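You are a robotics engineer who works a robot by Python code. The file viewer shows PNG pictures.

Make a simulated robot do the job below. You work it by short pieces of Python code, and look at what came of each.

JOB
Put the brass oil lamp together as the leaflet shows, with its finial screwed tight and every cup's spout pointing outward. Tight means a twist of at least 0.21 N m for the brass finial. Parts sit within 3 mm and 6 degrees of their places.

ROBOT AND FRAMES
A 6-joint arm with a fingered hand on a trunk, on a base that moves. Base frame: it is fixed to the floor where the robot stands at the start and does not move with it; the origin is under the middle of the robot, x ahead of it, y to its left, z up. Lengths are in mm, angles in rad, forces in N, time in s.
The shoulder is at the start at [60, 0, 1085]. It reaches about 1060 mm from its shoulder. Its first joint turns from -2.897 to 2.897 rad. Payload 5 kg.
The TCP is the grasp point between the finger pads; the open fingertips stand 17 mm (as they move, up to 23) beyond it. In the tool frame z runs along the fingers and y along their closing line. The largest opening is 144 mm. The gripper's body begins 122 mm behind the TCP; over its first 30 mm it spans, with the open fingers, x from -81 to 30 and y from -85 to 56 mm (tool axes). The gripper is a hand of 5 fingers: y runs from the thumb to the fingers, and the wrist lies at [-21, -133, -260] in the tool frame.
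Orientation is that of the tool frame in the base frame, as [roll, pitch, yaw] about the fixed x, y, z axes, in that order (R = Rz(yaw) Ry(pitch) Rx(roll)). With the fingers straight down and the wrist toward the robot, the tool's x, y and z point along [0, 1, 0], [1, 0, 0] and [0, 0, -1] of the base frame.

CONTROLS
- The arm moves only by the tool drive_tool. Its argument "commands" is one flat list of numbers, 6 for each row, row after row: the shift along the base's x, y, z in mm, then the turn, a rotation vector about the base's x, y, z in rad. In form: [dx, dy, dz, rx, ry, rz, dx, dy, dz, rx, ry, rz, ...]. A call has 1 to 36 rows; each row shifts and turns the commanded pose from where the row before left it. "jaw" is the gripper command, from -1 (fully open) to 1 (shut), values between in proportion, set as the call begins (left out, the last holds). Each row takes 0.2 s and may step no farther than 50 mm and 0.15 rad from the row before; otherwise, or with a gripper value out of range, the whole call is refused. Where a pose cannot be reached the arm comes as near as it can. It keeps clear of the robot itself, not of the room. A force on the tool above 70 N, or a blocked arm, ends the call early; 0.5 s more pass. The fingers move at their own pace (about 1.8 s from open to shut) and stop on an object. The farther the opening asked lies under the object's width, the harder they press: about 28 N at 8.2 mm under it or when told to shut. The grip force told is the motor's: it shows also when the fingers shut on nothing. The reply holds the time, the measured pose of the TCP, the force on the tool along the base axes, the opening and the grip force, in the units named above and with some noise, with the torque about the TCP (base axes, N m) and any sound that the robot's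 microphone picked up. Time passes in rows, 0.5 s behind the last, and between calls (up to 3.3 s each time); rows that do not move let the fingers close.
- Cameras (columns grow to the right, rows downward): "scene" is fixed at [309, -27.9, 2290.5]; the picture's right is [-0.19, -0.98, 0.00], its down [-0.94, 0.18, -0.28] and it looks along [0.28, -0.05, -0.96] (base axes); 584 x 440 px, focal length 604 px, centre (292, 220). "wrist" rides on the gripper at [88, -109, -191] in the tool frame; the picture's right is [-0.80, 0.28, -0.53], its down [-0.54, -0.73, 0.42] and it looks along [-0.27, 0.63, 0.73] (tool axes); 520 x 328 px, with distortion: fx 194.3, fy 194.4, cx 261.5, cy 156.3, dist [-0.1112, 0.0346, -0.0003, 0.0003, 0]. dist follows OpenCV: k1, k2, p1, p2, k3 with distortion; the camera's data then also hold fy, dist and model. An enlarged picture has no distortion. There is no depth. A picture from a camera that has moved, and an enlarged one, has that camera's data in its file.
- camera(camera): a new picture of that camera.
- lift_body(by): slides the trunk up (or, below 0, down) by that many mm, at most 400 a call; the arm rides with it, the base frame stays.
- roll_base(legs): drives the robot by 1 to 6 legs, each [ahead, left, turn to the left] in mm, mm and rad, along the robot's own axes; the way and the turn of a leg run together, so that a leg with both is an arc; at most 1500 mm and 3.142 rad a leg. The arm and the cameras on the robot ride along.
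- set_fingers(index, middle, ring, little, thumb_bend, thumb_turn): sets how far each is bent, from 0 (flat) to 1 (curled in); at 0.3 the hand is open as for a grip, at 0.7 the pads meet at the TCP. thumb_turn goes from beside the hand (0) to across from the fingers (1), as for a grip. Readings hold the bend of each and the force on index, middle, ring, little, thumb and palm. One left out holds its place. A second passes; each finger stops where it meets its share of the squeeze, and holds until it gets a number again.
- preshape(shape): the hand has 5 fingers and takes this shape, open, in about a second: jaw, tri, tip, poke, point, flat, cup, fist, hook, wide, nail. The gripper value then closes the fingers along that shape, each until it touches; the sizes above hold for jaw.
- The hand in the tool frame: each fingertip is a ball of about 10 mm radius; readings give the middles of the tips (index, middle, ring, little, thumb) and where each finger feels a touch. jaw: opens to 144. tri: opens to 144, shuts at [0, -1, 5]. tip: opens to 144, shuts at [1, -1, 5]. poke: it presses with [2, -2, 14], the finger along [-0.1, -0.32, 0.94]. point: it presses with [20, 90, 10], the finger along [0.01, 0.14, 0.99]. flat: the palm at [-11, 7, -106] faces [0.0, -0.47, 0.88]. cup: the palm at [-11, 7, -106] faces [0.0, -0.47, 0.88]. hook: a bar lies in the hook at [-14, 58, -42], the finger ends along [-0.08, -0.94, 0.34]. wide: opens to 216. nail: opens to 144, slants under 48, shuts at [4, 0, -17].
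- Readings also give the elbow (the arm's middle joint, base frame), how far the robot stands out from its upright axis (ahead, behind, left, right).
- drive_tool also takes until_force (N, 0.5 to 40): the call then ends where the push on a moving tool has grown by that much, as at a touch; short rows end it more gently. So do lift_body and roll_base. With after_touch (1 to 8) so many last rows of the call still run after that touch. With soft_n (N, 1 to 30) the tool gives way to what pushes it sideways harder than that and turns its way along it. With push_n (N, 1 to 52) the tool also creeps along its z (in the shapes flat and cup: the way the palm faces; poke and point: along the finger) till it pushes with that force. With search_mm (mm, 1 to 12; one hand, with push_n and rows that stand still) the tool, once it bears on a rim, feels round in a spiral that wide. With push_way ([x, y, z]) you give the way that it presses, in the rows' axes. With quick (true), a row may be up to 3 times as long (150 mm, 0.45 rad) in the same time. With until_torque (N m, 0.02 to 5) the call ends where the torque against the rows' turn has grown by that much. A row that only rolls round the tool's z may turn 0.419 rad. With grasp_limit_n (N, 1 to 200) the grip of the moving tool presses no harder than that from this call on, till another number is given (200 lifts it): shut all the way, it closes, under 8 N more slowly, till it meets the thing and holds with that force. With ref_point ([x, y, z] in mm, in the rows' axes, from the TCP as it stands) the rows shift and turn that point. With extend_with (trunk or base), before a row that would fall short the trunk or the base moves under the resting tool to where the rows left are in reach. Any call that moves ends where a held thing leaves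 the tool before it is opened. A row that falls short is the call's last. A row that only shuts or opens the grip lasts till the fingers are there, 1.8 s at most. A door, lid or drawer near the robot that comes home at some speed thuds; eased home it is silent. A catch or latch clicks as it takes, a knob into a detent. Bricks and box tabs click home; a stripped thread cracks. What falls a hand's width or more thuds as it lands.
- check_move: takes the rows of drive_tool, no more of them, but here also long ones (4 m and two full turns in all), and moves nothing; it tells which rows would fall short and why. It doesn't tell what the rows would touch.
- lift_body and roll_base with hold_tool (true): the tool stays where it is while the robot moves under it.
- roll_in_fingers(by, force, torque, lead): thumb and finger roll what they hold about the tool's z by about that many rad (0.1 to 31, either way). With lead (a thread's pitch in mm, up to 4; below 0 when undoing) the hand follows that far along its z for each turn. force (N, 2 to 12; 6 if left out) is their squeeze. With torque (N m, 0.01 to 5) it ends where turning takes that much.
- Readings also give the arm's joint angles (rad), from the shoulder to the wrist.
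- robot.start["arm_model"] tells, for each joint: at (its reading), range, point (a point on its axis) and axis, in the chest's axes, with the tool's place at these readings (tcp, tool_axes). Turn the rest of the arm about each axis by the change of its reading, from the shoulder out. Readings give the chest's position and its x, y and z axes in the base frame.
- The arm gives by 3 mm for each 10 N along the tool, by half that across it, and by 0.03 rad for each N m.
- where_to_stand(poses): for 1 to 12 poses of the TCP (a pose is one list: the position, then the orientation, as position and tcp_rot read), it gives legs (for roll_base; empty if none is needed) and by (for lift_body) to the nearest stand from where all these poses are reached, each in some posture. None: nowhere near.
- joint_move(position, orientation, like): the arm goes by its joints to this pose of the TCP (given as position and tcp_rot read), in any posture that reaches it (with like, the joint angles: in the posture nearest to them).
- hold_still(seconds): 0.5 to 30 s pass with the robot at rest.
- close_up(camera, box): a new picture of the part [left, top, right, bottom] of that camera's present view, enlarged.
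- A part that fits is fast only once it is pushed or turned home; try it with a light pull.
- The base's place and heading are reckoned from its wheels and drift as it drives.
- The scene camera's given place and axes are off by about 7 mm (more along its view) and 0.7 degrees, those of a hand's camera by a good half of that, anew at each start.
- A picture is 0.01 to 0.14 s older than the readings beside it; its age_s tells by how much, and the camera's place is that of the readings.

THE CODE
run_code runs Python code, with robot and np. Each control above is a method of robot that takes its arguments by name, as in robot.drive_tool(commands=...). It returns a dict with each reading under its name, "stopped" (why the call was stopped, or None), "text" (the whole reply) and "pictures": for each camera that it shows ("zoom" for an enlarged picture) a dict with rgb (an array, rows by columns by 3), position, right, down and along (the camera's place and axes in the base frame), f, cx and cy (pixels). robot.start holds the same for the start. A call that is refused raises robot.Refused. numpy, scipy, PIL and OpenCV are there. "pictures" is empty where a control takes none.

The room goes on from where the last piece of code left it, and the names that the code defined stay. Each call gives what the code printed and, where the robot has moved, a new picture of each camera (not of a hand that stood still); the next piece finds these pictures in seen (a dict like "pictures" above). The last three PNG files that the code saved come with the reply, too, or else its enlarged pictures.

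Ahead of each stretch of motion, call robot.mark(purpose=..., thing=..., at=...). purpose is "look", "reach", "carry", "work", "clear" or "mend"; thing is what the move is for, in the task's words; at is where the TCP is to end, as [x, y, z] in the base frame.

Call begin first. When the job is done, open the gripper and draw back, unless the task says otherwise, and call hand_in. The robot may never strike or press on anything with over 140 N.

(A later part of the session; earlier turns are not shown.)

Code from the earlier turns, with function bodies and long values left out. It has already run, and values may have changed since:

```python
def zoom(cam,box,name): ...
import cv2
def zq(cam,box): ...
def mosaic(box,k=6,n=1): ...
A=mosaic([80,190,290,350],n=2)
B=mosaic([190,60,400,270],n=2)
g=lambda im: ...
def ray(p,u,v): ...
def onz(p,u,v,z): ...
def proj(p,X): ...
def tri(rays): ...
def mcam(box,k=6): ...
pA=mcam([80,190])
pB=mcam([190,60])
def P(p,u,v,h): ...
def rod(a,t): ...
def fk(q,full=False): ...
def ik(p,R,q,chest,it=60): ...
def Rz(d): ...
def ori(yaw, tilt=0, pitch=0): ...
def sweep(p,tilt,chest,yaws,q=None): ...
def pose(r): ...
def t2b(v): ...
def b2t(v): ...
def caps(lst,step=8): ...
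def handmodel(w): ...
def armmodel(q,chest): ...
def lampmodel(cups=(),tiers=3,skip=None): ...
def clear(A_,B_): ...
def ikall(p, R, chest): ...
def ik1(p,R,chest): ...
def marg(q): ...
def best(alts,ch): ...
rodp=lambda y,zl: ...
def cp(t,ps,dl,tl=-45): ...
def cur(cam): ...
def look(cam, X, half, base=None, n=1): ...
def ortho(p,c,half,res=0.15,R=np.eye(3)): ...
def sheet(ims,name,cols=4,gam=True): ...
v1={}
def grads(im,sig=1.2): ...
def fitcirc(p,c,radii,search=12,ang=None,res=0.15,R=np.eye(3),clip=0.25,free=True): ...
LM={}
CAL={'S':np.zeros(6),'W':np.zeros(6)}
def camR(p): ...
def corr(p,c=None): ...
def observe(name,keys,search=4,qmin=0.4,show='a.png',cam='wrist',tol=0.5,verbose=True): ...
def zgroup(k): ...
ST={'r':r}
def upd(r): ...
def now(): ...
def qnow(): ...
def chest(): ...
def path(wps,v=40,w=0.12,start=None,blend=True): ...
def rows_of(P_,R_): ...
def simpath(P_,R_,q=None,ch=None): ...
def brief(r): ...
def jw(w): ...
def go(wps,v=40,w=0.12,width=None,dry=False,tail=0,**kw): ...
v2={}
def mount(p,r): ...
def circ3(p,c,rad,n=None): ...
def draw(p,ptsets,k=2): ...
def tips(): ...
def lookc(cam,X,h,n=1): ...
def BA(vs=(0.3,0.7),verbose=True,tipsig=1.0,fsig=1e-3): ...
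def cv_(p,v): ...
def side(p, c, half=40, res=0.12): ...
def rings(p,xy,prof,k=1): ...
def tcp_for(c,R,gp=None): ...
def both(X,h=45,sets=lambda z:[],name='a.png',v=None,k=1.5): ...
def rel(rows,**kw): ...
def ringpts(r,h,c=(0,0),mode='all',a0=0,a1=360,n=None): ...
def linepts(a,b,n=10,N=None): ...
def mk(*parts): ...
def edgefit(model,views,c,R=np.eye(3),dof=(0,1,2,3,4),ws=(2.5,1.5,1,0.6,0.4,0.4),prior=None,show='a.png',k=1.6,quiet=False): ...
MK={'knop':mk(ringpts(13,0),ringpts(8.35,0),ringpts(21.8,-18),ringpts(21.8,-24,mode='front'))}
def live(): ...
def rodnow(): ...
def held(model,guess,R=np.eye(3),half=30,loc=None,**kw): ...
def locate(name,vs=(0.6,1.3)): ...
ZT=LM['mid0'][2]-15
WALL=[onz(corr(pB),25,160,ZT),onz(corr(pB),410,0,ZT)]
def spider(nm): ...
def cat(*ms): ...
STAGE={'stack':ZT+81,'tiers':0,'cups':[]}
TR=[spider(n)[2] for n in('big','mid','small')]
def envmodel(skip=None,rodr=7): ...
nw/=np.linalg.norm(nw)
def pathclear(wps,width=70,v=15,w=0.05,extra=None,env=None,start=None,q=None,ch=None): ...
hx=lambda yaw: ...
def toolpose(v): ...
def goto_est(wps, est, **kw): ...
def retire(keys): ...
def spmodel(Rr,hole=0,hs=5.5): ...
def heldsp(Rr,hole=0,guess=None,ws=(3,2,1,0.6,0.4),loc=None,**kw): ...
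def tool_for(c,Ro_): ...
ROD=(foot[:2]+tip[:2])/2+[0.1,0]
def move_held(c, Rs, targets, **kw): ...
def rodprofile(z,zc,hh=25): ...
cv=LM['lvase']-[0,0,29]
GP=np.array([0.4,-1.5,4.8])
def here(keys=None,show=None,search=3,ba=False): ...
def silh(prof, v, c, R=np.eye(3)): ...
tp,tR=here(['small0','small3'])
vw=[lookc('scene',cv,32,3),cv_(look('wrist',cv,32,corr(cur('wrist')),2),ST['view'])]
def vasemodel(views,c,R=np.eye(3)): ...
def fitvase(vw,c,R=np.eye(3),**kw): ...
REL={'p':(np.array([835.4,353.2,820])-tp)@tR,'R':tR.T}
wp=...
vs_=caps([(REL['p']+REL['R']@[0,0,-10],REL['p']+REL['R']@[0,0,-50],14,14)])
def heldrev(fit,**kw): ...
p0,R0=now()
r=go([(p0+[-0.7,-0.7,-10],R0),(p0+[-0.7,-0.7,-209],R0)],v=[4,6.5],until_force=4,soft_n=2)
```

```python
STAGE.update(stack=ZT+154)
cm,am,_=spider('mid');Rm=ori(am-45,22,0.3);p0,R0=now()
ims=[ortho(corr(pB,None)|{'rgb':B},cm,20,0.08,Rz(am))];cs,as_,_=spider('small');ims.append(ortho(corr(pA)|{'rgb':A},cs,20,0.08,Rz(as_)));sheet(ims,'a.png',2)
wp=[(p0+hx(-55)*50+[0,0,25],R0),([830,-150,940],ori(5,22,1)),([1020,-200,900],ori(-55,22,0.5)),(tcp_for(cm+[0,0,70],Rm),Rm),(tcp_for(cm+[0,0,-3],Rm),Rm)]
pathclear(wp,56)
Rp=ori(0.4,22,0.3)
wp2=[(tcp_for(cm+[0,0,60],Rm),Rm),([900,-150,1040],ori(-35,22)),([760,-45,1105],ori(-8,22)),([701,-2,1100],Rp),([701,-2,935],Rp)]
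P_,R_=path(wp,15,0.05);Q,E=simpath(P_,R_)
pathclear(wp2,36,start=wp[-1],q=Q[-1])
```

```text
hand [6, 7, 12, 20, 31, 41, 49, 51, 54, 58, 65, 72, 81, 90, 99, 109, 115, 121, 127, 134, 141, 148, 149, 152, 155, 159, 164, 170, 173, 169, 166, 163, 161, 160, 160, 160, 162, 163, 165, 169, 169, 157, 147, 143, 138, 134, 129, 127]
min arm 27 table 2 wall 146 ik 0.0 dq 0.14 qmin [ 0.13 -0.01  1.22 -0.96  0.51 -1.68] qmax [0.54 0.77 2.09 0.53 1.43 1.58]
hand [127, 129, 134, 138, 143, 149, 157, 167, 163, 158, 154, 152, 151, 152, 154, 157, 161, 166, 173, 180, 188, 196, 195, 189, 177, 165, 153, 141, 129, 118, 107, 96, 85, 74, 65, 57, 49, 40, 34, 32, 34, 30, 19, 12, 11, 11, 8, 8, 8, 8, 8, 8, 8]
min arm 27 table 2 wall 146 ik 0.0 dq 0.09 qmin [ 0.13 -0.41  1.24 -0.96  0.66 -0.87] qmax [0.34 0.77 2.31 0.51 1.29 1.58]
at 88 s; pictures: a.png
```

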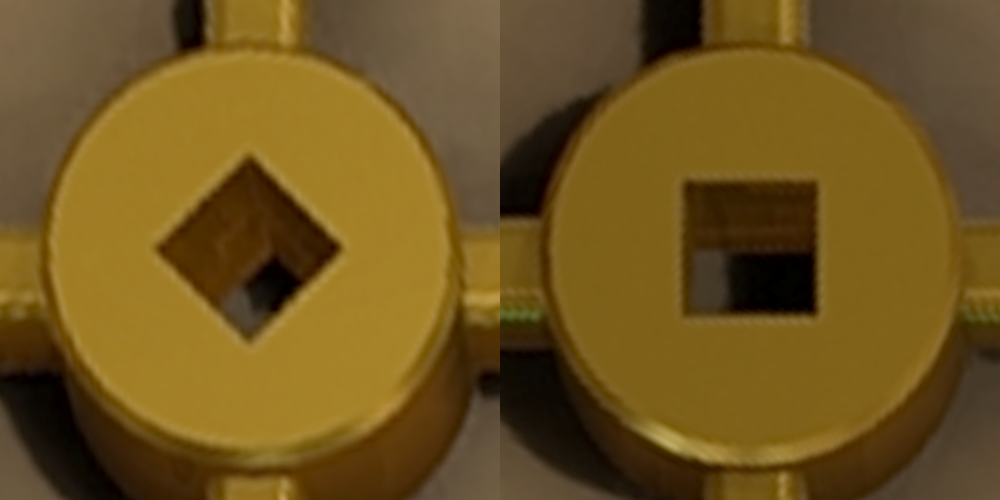

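```python
robot.mark(purpose='clear',thing='first vase spacer',at=(p0+hx(-55)*50+[0,0,25]).tolist())
r=rel([[0]]*2,jaw=jw(50))
robot.mark(purpose='reach',thing='middle arm cross',at=tcp_for(cm+[0,0,-4.5],Rm).tolist())
p0,R0=now()
wp=[(p0+hx(-55)*50+[0,0,25],R0),([830,-160,945],ori(5,22,1)),([1020,-215,900],ori(-55,22,0.5)),(tcp_for(cm+[0,0,70],Rm),Rm),(tcp_for(cm+[0,0,16],Rm),Rm)]
r=go(wp,v=[25,45,45,35,14],w=0.13,tail=2)
tp,tR=here(show='b.png',ba=True);cm,am,_=spider('mid');print(tp+tR@GP,cm,now()[0]-tp,CAL)
both(cm+[0,0,10],50,lambda z:[circ3(z,tp+tR@np.array(t),9) for t in np.array(r['fingertips'])[[0,4]]],v=ST['view'])
```

```text
t 89.6 pos [703.5, -4.2, 892.4] F [0.7, -0.5, 0.1] T [0.01, 0.01, 0.03] w 47.5 grip 0.1 ff 0.1 0.0 tips [0.2, 35.1, 6.2] [-0.2, -37.0, 3.8] stopped None
   ['mean force: [0.04, -0.16, 0.11]', "joints allow a turn about the tool's z of: [3.491, -1.047]"]
t 94.5 pos [1080.7, -197.7, 796.3] F [0.3, 0.1, -0.3] T [-0.02, 0.01, -0.02] w 47.5 grip 0.1 ff 0.0 0.0 tips [0.2, 35.1, 6.2] [-0.2, -37.0, 3.8] stopped None
   ['mean force: [0.1, -0.17, -0.68]', "joints allow a turn about the tool's z of: [0.698, -0.524]"]
   err [-1.83  1.1  -1.7 ] [-4.64 -0.65  1.95] q [ 0.12  0.73  1.29 -0.95  0.73  1.56]
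mid0 [-1.1  0.9] q0.83; mid1 [2.3 3.1] q0.02 X; mid2 [-1.2  0.9] q0.73; mid3 [-1.  1.] q0.88; cup2 [3.1 0.5] q0.06 X; cup3 [-2.9 -3. ] q0.04 X; cup7 [-0.2  3.2] q0.12 X
v22 landmarks 3 dev [-0.32  0.04  0.11  0.09 -0.31  0.17] cost 0.6
[1080.79 -196.43  791.69] [1084.18 -195.55  776.93] [1.46 0.84 0.29] {'S': array([ 2.28, -4.82, -6.49, -2.58, 10.75,  8.58]), 'W': array([ 4.67,  0.3 ,  0.67,  4.52, -7.62,  5.94])}
at 95 s; pictures: scene, wrist, b.png, a.png
```

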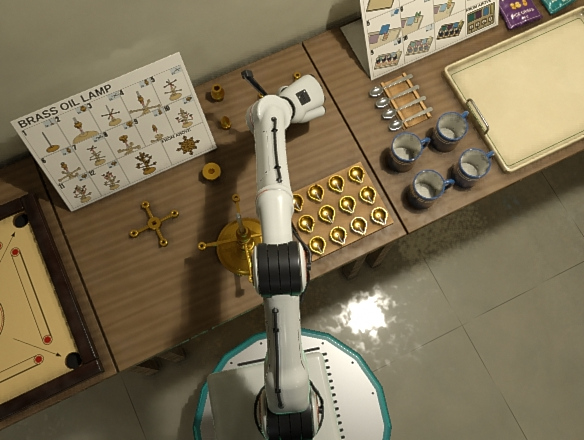

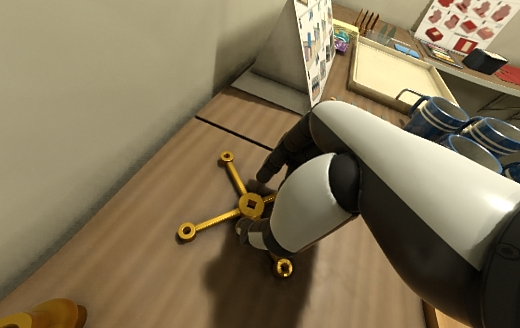

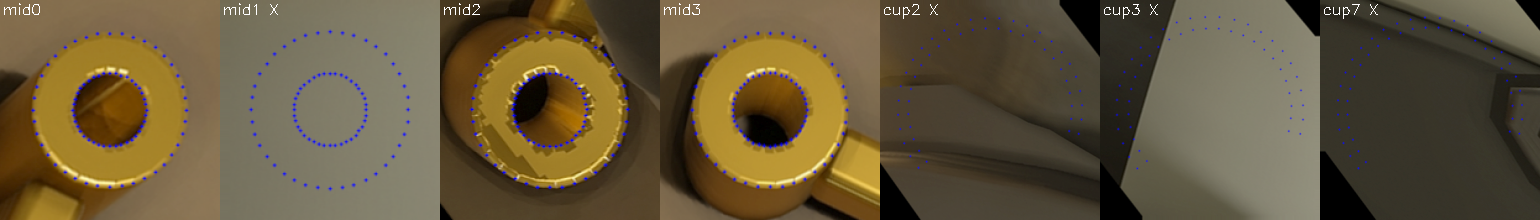

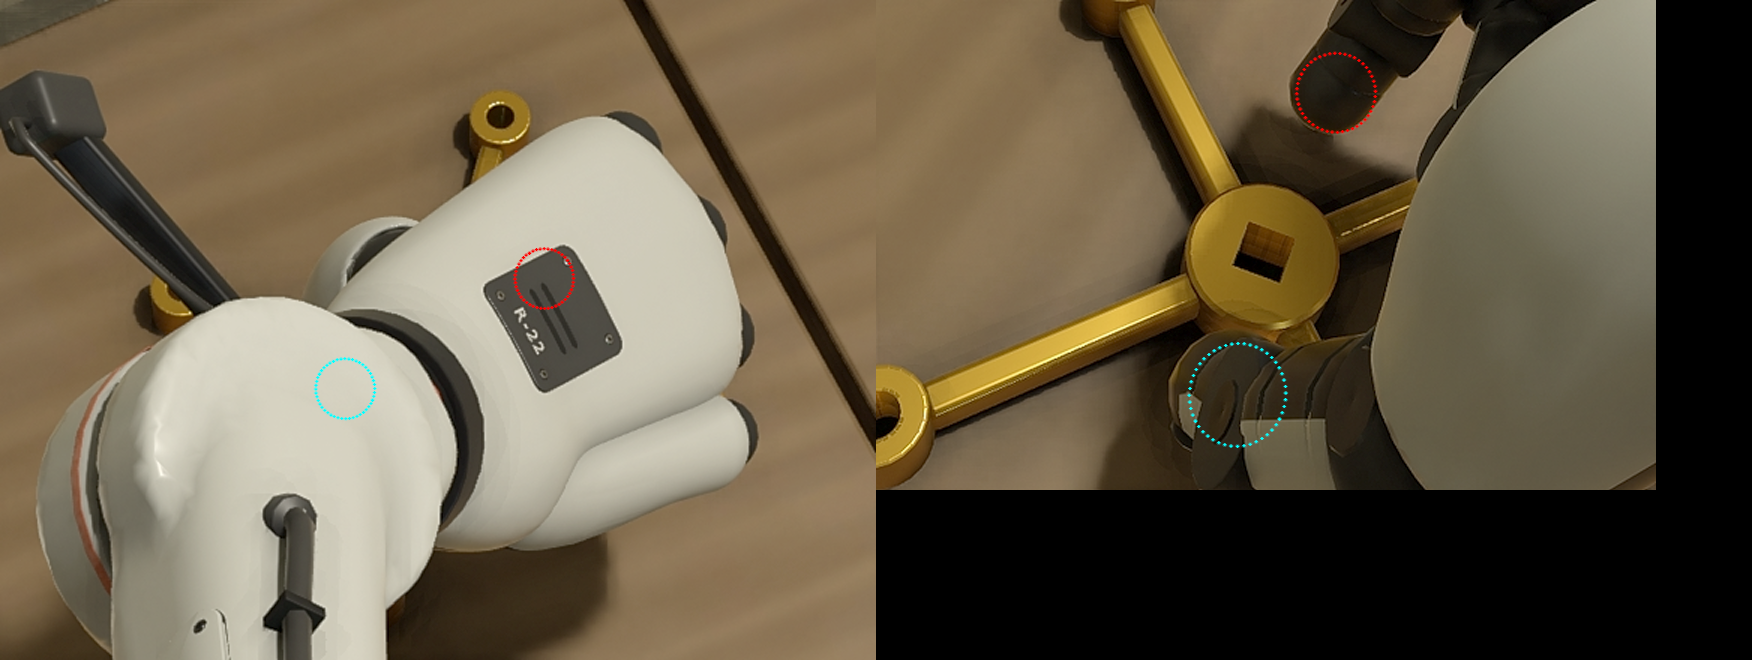

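```python
def grab_hub(cm,tp,tR,keys,gain=0.8):
    p0,R0=now();d=cm-(tp+tR@GP);dz=(cm[2]-4.6)-(tp+tR@GP)[2]
    r=go([(p0+[d[0]*gain,d[1]*gain,dz/2],R0),(p0+[d[0]*gain,d[1]*gain,dz],R0)],v=4,until_force=2.5)
    print(r.get('touch'))
    tp,tR=here(keys);d=cm-(tp+tR@GP);print('remaining',d);return tp,tR,d
tp,tR,d=grab_hub(cm,tp,tR,['mid0','mid2','mid3'])
both(cm,45,lambda z:[circ3(z,tp+tR@np.array(t),9) for t in np.array(ST['r']['fingertips'])[[0,4]]],v=ST['view'])
```

```text
t 96.4 pos [1083.4, -196.3, 779.5] F [-0.9, -0.3, 0.4] T [0.02, -0.02, 0.0] w 47.7 grip 0.1 ff 0.1 0.6 tips [0.2, 35.1, 6.2] [-0.2, -37.0, 3.8] stopped stopped in row 6: the force on the tool changed by as much as was asked; the commanded pose now lies on the row's line, as far along as the tool got
   ['touch: [-, -, -, -, [-7.7, -38.8, 17.1]]', "joints allow a turn about the tool's z of: [0.698, -0.698]", "stopped in row 6: the force on the tool changed by as much as was asked; the commanded pose now lies on the row's line, as far along as the tool got"]
   err [-0.01  0.7   2.57] [ 1.74  0.63 -0.25] q [ 0.12  0.76  1.28 -0.97  0.71  1.59]
[None, None, None, None, [-7.7, -38.8, 17.1]]
v23 landmarks 3 dev [ 0.37 -0.24  0.98  0.39  0.55 -0.04] cost 4.4
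remaining [-0.1   0.11  2.41]
at 96 s; pictures: scene, wrist, a.png
```

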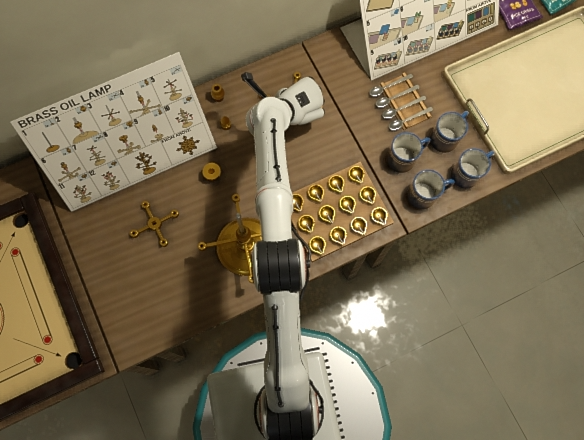

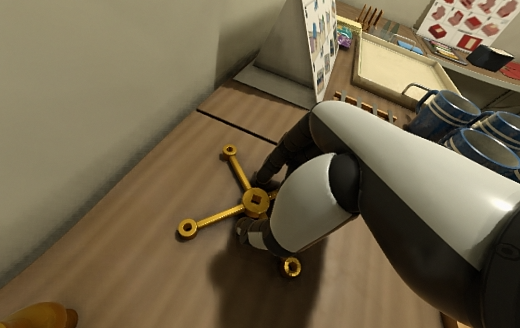

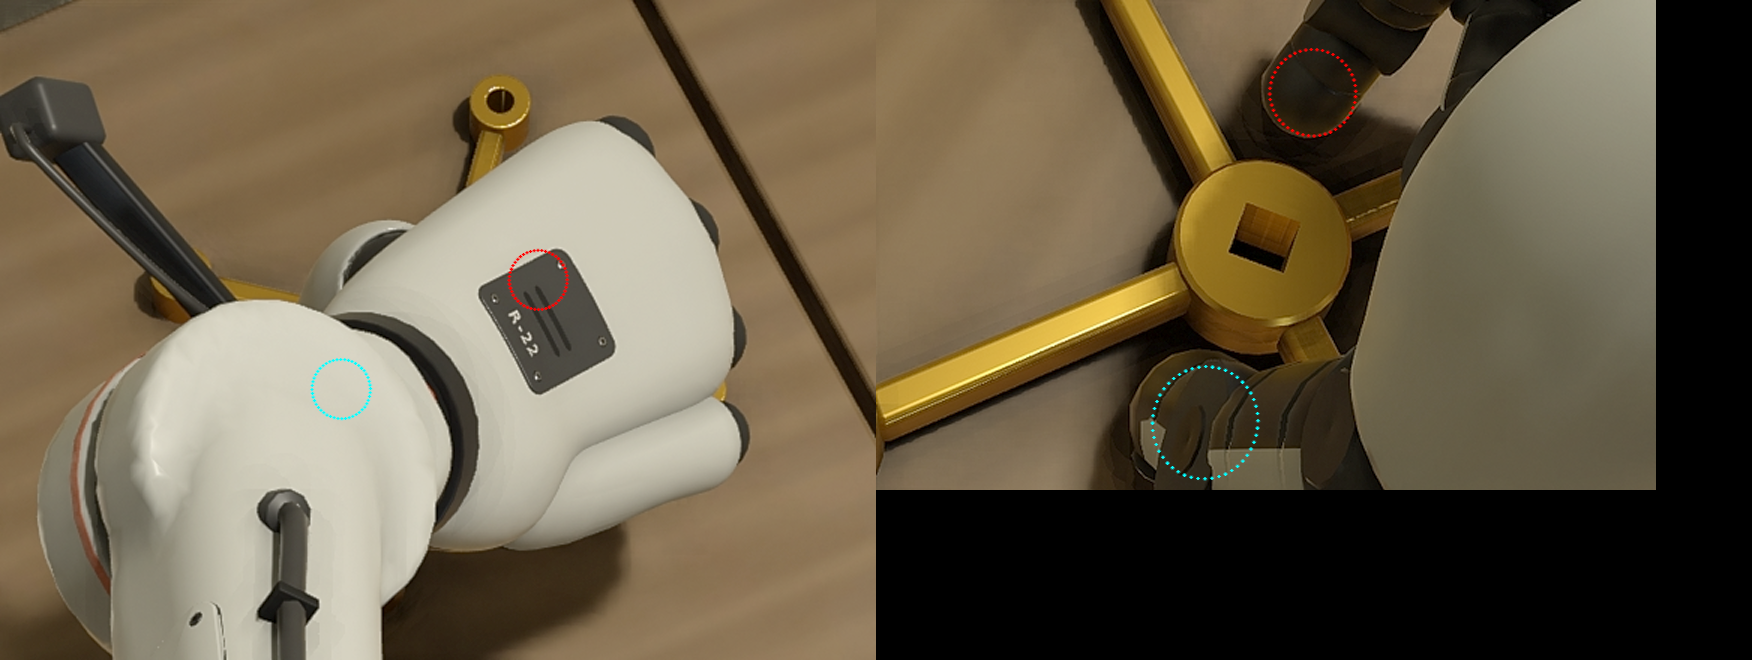

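```python
r=rel([[0],[0],[0,0,-0.7],[0,0,-0.8],[0],[0],[0],[0]],jaw=1,grasp_limit_n=18);print(r['touch'])
tp,tR=here(['mid0','mid2','mid3']);print(cm-(tp+tR@GP))
both(cm,45,lambda z:[circ3(z,tp+tR@np.array(t),9) for t in np.array(ST['r']['fingertips'])[[0,4]]],v=ST['view'])
```

```text
t 99.4 pos [1083.8, -196.2, 779.2] F [0.2, 0.6, 2.6] T [0.02, 0.01, 0.06] w 26.0 grip 18.1 ff 17.4 18.9 tips [0.5, 22.5, 5.6] [0.0, -25.5, 3.7] stopped None
   ['mean force: [0.37, 0.33, 2.45]', 'touch: [[0.3, 16.2, 5.7], -, -, -, [-0.8, -18.6, 5.5]]', "joints allow a turn about the tool's z of: [0.698, -0.698]"]
[[0.3, 16.2, 5.7], None, None, None, [-0.8, -18.6, 5.5]]
v24 landmarks 3 dev [0.37 0.   0.81 0.06 0.89 0.59] cost 4.3
[-0.22 -0.19  2.79]
at 99 s; pictures: scene, wrist, a.png
```

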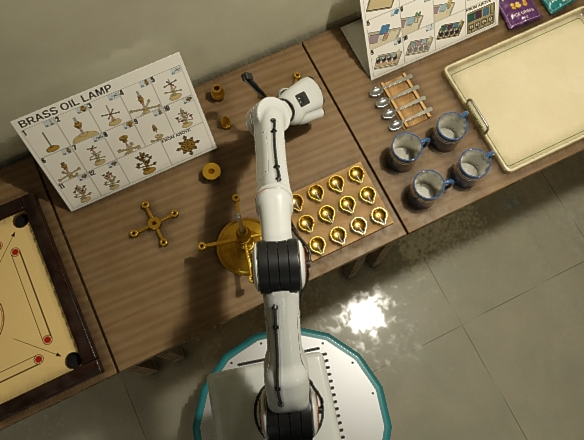

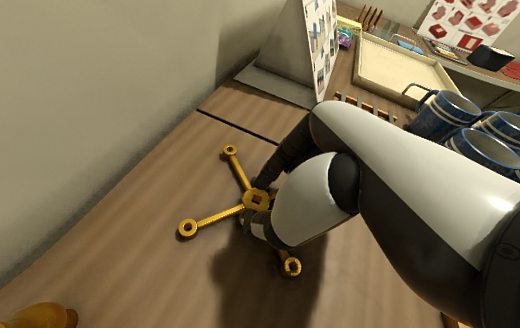

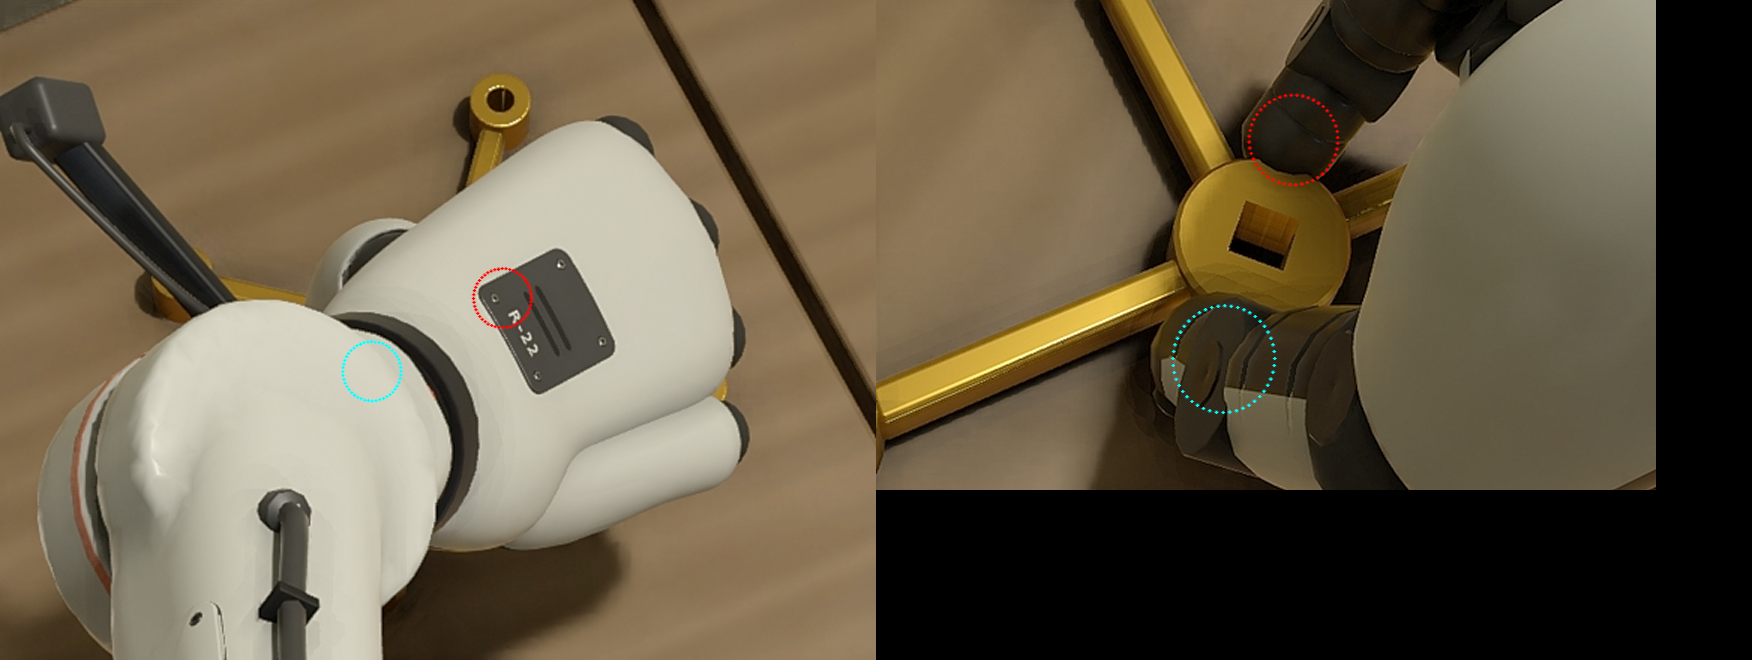

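```python
retire([f'mid{i}' for i in range(4)])
foot,tip=rodnow();ROD=(foot[:2]+tip[:2])/2+[0.1,0];ZT=LM['mid0'][2]-15;print(ROD,tip,ZT)
robot.mark(purpose='carry',thing='middle arm cross onto the rod',at=[703,-2,932])
REL={'p':(cm-tp)@tR,'R':tR.T@Rz(am)}
p0,R0=now();r=go([(p0+[-3,0,45],R0)],v=14,tail=1);print(r['touch'])
c,Rs=heldsp(TR[1],45,loc=['fvase','collar'])
```

```text
[700.5   -1.39] [ 700.4    -1.38 1053.65] 761.9261823681879
t 101.0 pos [1080.9, -197.4, 821.5] F [-0.5, -0.3, -3.9] T [0.05, 0.02, 0.0] w 25.8 grip 17.7 ff 16.6 16.7 tips [0.1, 23.1, 5.9] [-0.1, -24.7, 2.9] stopped None
   ['touch: [[-0.6, 16.0, 5.9], -, -, -, [0.8, -16.8, 3.9]]', "joints allow a turn about the tool's z of: [0.698, -0.524]"]
   err [ 0.1 -1.2 -2.7] [-1.74 -0.63 -1.75] q [ 0.13  0.71  1.26 -0.92  0.77  1.49]
[[-0.6, 16.0, 5.9], None, None, None, [0.8, -16.8, 3.9]]
v25 landmarks 0 dev [0. 0. 0. 0. 0. 0.] cost 0.0
fit c [1081.61 -196.88  819.7 ] tilt(deg) axis xy [0.88 0.35] yaw -25.25 inl [0.01, 0.55, 0.9, 0.2, 0.17, 0.55, 0.0, 0.62, 0.02, 0.0]
at 101 s; pictures: scene, wrist, a.png
```

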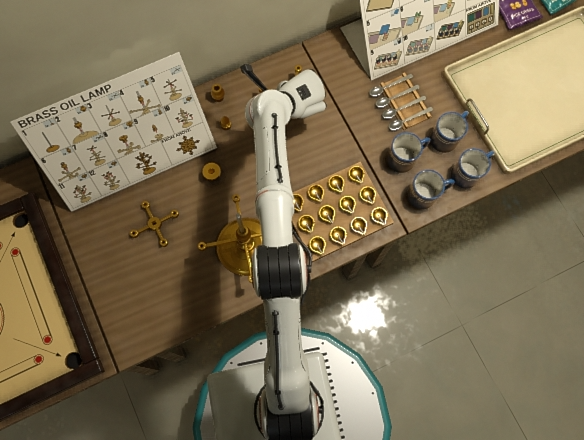

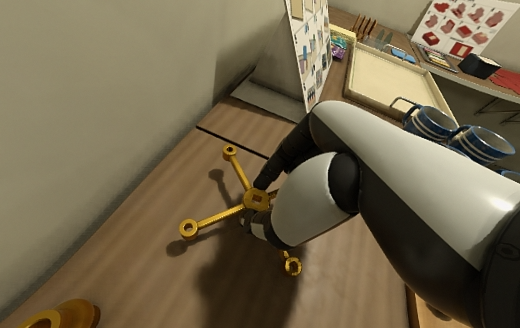

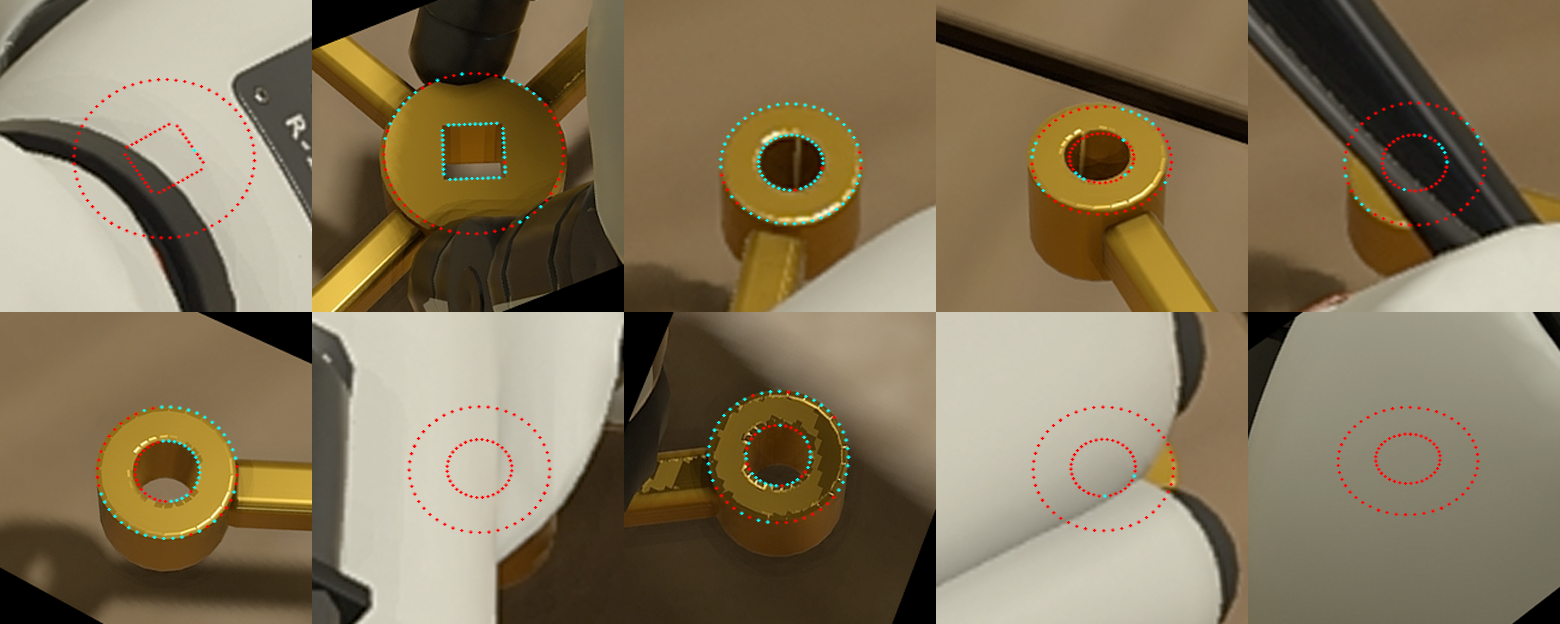

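```python
wp=[tool_for([1030,-200,900],Rz(-17)),tool_for([900,-150,1050],Rz(10)),tool_for([790,-65,1112],Rz(34)),tool_for([*ROD,1105],Rz(45.4)),tool_for([*ROD,1077],Rz(45.4))]
sp=caps([(REL['p']+REL['R']@[0,0,-8],REL['p']+REL['R']@Rz(90*k)@[82,0,-8],10,10) for k in range(4)])
pathclear(wp,34,extra=sp)
r=goto_est(wp,toolpose(ST['view']),v=[35,45,40,22,6],tail=2)
c,Rs=heldsp(TR[1],45)
```

```text
hand [138, 143, 154, 158, 154, 153, 152, 152, 150, 149, 149, 152, 156, 161, 168, 176, 185, 190, 190, 191, 190, 178, 162, 147, 132, 117, 103, 90, 78, 68, 59, 54, 47, 42, 39, 36, 35, 33, 32, 25, 11, 3]
min arm 43 table 39 wall 91 ik 0.0 dq 0.08 qmin [ 0.13 -0.41  1.27 -0.92  0.65 -0.71] qmax [0.35 0.71 2.   0.25 1.31 1.5 ]
t 105.9 pos [703.0, -1.3, 1080.0] F [0.1, 0.4, -3.2] T [0.02, 0.02, -0.01] w 25.9 grip 17.8 ff 17.1 16.9 tips [0.1, 23.1, 5.9] [0.4, -25.9, 3.9] stopped None
   ['mean force: [0.42, -0.08, -3.67]', 'touch: [[0.0, 16.1, 5.5], -, -, -, [0.6, -17.7, 4.1]]', "joints allow a turn about the tool's z of: [2.094, -1.571]"]
   err [0.94 0.62 1.23] [-0.2   2.63 -3.54] q [ 0.32 -0.41  1.99  0.24  1.25 -0.7 ]
v26 landmarks 17 dev [ 1.11  0.51  1.03 -0.1   0.36  0.59] cost 14.0
fit c [ 702.01   -2.36 1077.48] tilt(deg) axis xy [ 1.03 -2.1 ] yaw 44.66 inl [0.35, 0.48, 0.63, 0.85, 0.5, 0.63, 0.26, 0.64, 0.0, 0.0]
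at 106 s; pictures: scene, wrist, a.png
```

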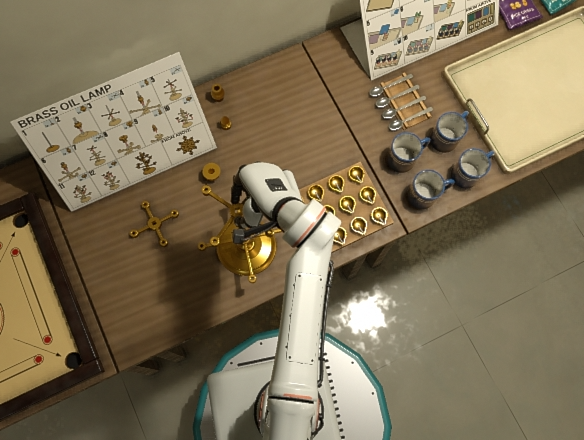

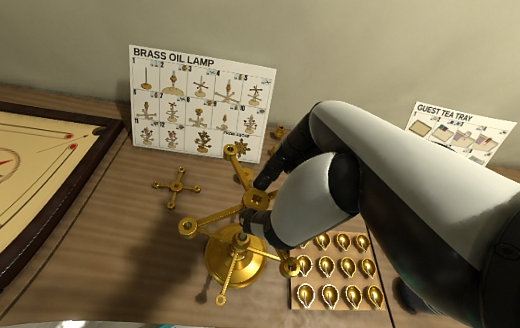

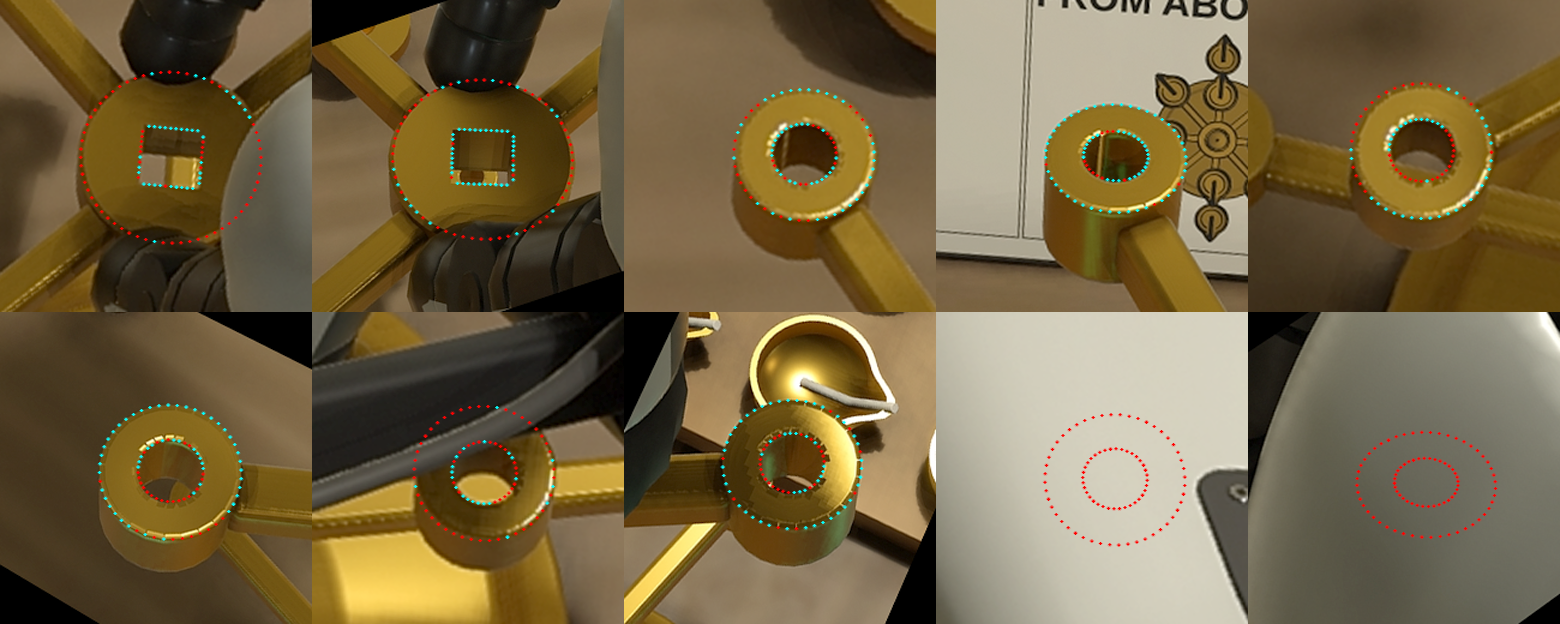

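```python
xy=c[:2]+(ROD-c[:2])*0.8;Rt=Rz(45.4)
r=move_held(c,Rs,[([*xy,c[2]-4],Rt),([*xy,c[2]-24],Rt)],v=[2,4],w=0.02,until_force=3,tail=1)
c,Rs=heldsp(TR[1],45)
```

```text
t 108.1 pos [701.3, -1.4, 1057.0] F [0.1, 0.4, -3.7] T [-0.02, 0.05, 0.02] w 25.9 grip 17.7 ff 16.9 17.0 tips [0.1, 23.1, 5.9] [-0.4, -25.2, 4.2] stopped None
   ['touch: [[0.1, 16.6, 5.6], -, -, -, [-0.8, -17.0, 3.8]]', "joints allow a turn about the tool's z of: [2.269, -1.745]"]
   err [-0.43 -0.98  1.02] [ 5.96 -2.75 -5.72] q [ 0.3  -0.43  2.06  0.27  1.17 -0.71]
v27 landmarks 17 dev [-0.34  0.16 -0.29 -0.57 -0.38 -0.9 ] cost 5.1
fit c [ 700.19   -1.33 1054.81] tilt(deg) axis xy [-0.25 -0.25] yaw 45.62 inl [0.25, 0.33, 0.73, 0.76, 0.74, 0.75, 0.2, 0.42, 0.01, 0.0]
at 108 s; pictures: scene, wrist, a.png
```

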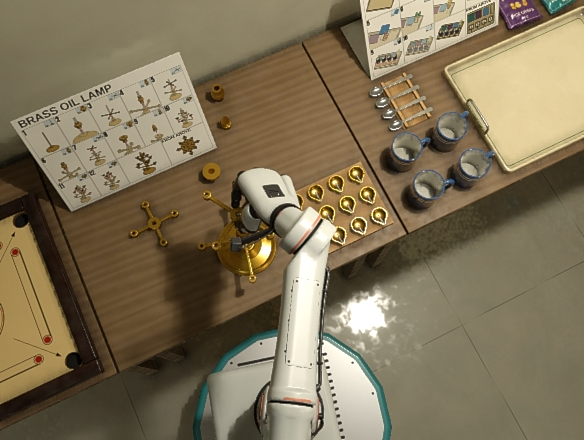

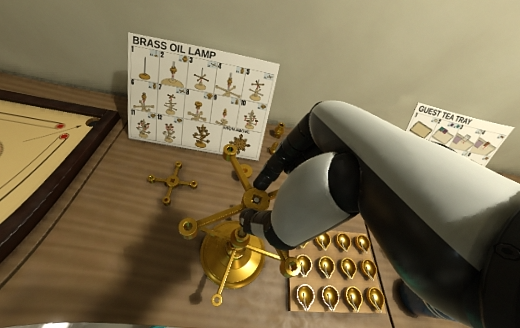

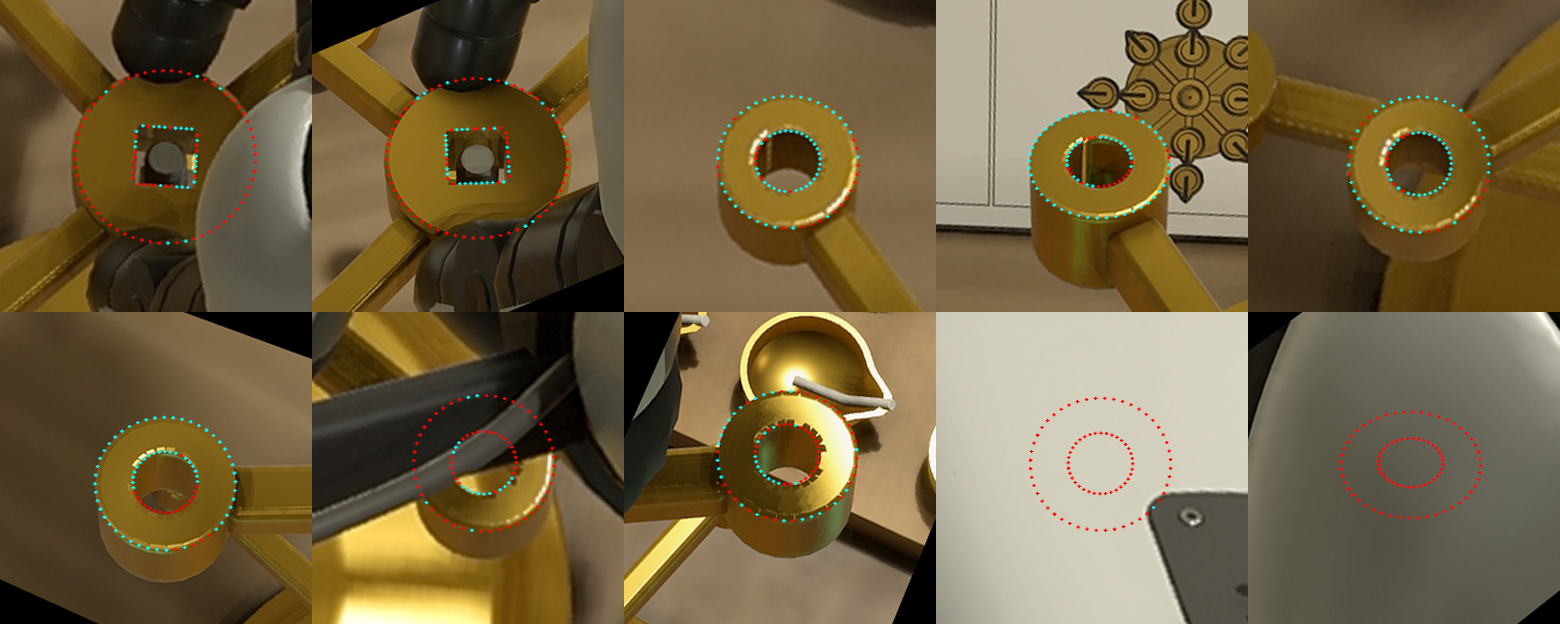

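```python
p0,R0=now()
r=go([(p0+[0,0,-25],R0),(p0+[-0.3,0,-126],R0)],v=[4,6],until_force=4.5,soft_n=2)
c,Rs=heldsp(TR[1],45)
```

```text
t 114.2 pos [702.1, -1.3, 935.8] F [0.0, 0.4, -3.3] T [0.03, -0.03, -0.01] w 25.9 grip 17.6 ff 17.4 17.4 tips [0.1, 23.1, 5.9] [0.3, -25.2, 4.7] stopped stopped in row 25: the force on the tool changed by as much as was asked; the commanded pose now lies on the row's line, as far along as the tool got
   ['touch: [[0.5, 16.1, 5.9], -, -, -, [-0.2, -17.6, 3.8]]', "joints allow a turn about the tool's z of: [4.189, -1.571]", "stopped in row 25: the force on the tool changed by as much as was asked; the commanded pose now lies on the row's line, as far along as the tool got"]
   err [1.1 0.1 4.8] [0. 0. 0.] q [ 0.3  -0.38  2.32  0.52  0.88 -0.87]
v28 landmarks 12 dev [ 0.48 -0.58  0.87 -0.85  0.16 -1.29] cost 9.1
fit c [701.04  -1.78 933.13] tilt(deg) axis xy [-0.29  0.75] yaw 45.39 inl [0.21, 0.25, 0.54, 0.73, 0.75, 0.64, 0.17, 0.24, 0.0, 0.0]
at 114 s; pictures: scene, wrist, a.png
```

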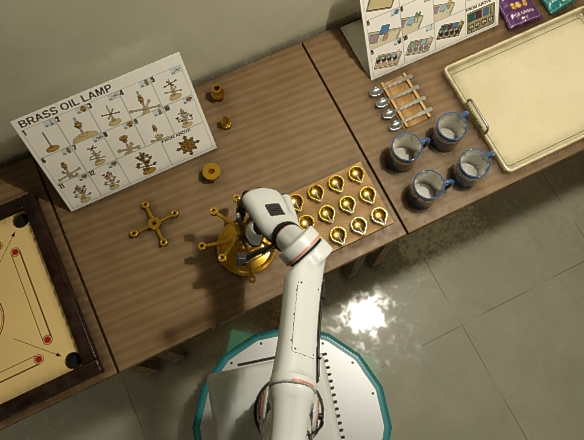

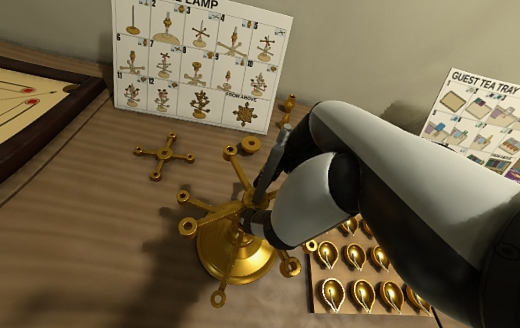

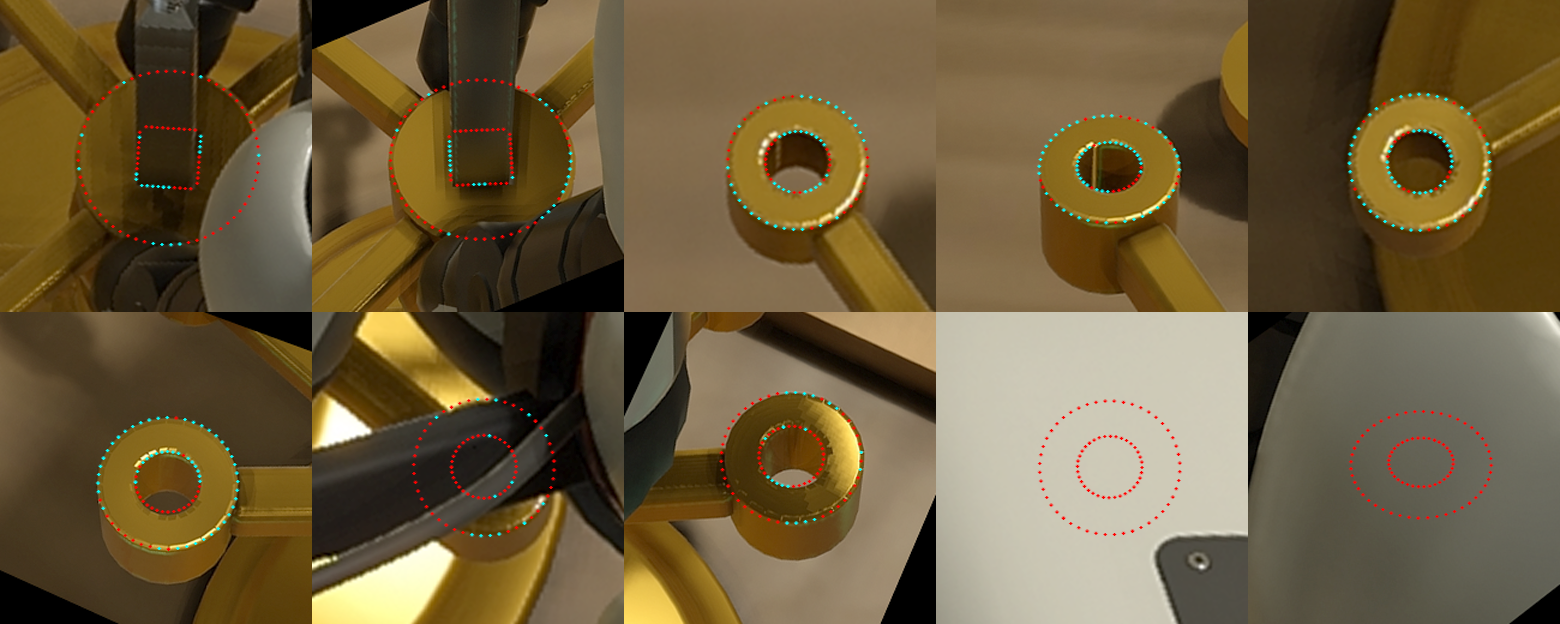

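```python
STAGE.update(stack=933,tiers=2);TZ=[859.5,932.5,1005];TA=[0.6,45.4,0.4]
cv=LM['fvase']-[0,0,29];print(cv,chest())
fin=np.r_[tri([ray(corr(pB),205,338),ray(cv_(v1['fin'],'v1'),273,404-327),ray(cv_(v2['fin'],'v2'),1322-1040,433-327)])[0]];print(fin)
env=envmodel();H=handmodel(54)
finm=caps([(fin-[0,0,8],fin-[0,0,45],8,15)])
for dz in(0,70):
  for yaw,tl in[(-25,22),(-15,22),(-5,22),(5,22),(-15,14),(-5,14),(5,14)]:
    R=ori(yaw,tl,1);p=tcp_for(cv,R);ch=chest()+[0,0,dz];q=ik1(p,R,ch)
    if q is None:print(dz,yaw,tl,None);continue
    Hh=(p+H[0]@R.T,H[1]);print(dz,yaw,tl,q,'hand %.0f arm %.0f wall %.0f fin %.0f'%(clear(Hh,env)[0],clear(armmodel(q,ch),env)[0],((WALL[0]-Hh[0])@nw-Hh[1]).min(),clear(Hh,finm)[0]))
for dz in(0,70,140):
  for yaw in(-40,-20,0,20,40):
    R=ori(yaw,0,1);p=tcp_for(fin-[0,0,26],R);ch=chest()+[0,0,dz];q=ik1(p,R,ch)
    if q is None:print(dz,yaw,None);continue
    Hh=(p+H[0]@R.T,H[1]);print('fin',dz,yaw,q,'hand %.0f arm %.0f'%(clear(Hh,env)[0],clear(armmodel(q,ch),env)[0]))
```

```text
[1138.24   -1.84  790.22] [217.5 -27.9 935. ]
[1050.99   -7.26  818.85]
0 -25 22 [ 0.04  0.85  1.09 -0.04  0.52  0.33] hand 39 arm -3 wall 12 fin 27
0 -15 22 [ 0.08  0.9   1.01  0.22  0.61 -0.1 ] hand 47 arm 5 wall 6 fin 24
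0 -5 22 [ 0.11  0.98  0.88  0.33  0.78 -0.42] hand 55 arm 11 wall 1 fin 23
0 5 22 [ 0.14  1.1   0.65  0.34  1.   -0.65] hand 63 arm 16 wall -3 fin 25
0 -15 14 [ 0.03  0.91  0.95 -0.09  0.67  0.08] hand 37 arm -8 wall 2 fin 26
0 -5 14 [ 0.07  0.96  0.86  0.1   0.76 -0.27] hand 45 arm -2 wall -2 fin 24
0 5 14 [ 0.1   1.05  0.71  0.2   0.92 -0.57] hand 54 arm 1 wall -4 fin 24
70 -25 22 [0.04 0.93 1.13 0.02 0.38 0.33] hand 39 arm 23 wall 12 fin 27
70 -15 22 [ 0.08  0.98  1.05  0.34  0.49 -0.17] hand 47 arm 29 wall 6 fin 24
70 -5 22 [ 0.11  1.05  0.92  0.45  0.66 -0.5 ] hand 55 arm 31 wall 1 fin 23
70 5 22 [ 0.14  1.16  0.71  0.44  0.89 -0.71] hand 63 arm 26 wall -3 fin 25
70 -15 14 [ 0.03  0.98  1.   -0.03  0.53  0.1 ] hand 37 arm 21 wall 2 fin 26
70 -5 14 [ 0.07  1.03  0.92  0.2   0.63 -0.31] hand 45 arm 23 wall -2 fin 24
70 5 14 [ 0.1   1.11  0.78  0.3   0.79 -0.61] hand 54 arm 20 wall -4 fin 24
fin 0 -40 [-0.14  0.73  1.22 -0.92  0.97  0.95] hand -3 arm 13
fin 0 -20 [-0.07  0.67  1.33 -0.65  0.67  0.57] hand 11 arm 9
fin 0 0 [ 0.    0.66  1.34 -0.13  0.55 -0.15] hand 25 arm 14
fin 0 20 [ 0.07  0.71  1.25  0.28  0.7  -0.91] hand 16 arm 27
fin 0 40 [ 0.12  0.83  1.06  0.36  1.02 -1.41] hand 2 arm 34
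fin 70 -40 [-0.14  0.81  1.26 -0.97  0.85  1.1 ] hand -3 arm 40
fin 70 -20 [-0.07  0.75  1.37 -0.73  0.54  0.74] hand 11 arm 36
fin 70 0 [ 0.    0.74  1.38 -0.09  0.41 -0.11] hand 25 arm 39
fin 70 20 [ 0.07  0.79  1.3   0.41  0.58 -0.99] hand 16 arm 50
fin 70 40 [ 0.12  0.9   1.11  0.47  0.9  -1.48] hand 2 arm 57
fin 140 -40 [-0.14  0.91  1.27 -1.04  0.76  1.25] hand -3 arm 62
fin 140 -20 [-0.07  0.86  1.38 -0.85  0.44  0.93] hand 11 arm 56
fin 140 0 [ 0.    0.85  1.39 -0.06  0.28 -0.08] hand 25 arm 59
fin 140 20 [ 0.07  0.9   1.31  0.57  0.47 -1.11] hand 16 arm 71
fin 140 40 [ 0.12  0.99  1.12  0.57  0.81 -1.56] hand 2 arm 79
at 114 s; pictures: none, as the robot has not moved
```

```python
robot.mark(purpose='clear',thing='middle arm cross',at=(now()[0]+[0,-12,90]).tolist())
r=rel([[0,0,-0.5],[0]],jaw=jw(50))
tp,tR=here(['cup%d'%i for i in range(12)]+['small%d'%i for i in range(4)])
def overlay(z,M,k=1.5,step=2):
    im=cv2.resize(z['rgb'],None,fx=k,fy=k,interpolation=cv2.INTER_CUBIC);m=np.zeros(im.shape[:2],np.uint8)
    for X,rr in zip(*M):
        if (X-z['position'])@z['along']<rr+15:continue
        pts=proj(z,circ3(z,X,rr))*k
        if np.abs(pts).max()<5000:cv2.fillConvexPoly(m,cv2.convexHull(pts.astype(np.int32)),255)
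    cs,_=cv2.findContours(m,cv2.RETR_LIST,cv2.CHAIN_APPROX_NONE);cv2.drawContours(im,cs,-1,(0,255,255),1);return im
H=handmodel(53);Hh=(tp+H[0]@tR.T,H[1]);n=int(np.argmax(H[0][:,2]<-170))
z1=lookc('scene',tp+[-30,-30,80],110);z2=corr(cur('scene'));z3=cv_(look('wrist',tp+tR@[0,20,-25],70,corr(cur('wrist'))),ST['view'])
sheet([overlay(z1,Hh),overlay(z3,(Hh[0][:n],Hh[1][:n])),overlay(z2,cat(Hh,armmodel(qnow(),chest())))],'a.png',2)
```

```text
t 116.3 pos [703.9, -0.2, 934.6] F [1.1, -0.6, 0.0] T [0.02, 0.0, 0.0] w 47.9 grip 0.0 ff 0.0 0.0 tips [-0.1, 35.5, 6.1] [-0.1, -36.7, 4.5] stopped None
   ["joints allow a turn about the tool's z of: [4.189, -1.571]"]
v29 landmarks 10 dev [-0.17  0.21 -0.09 -0.3  -0.3   0.61] cost 3.2
at 116 s; pictures: scene, wrist, a.png
```

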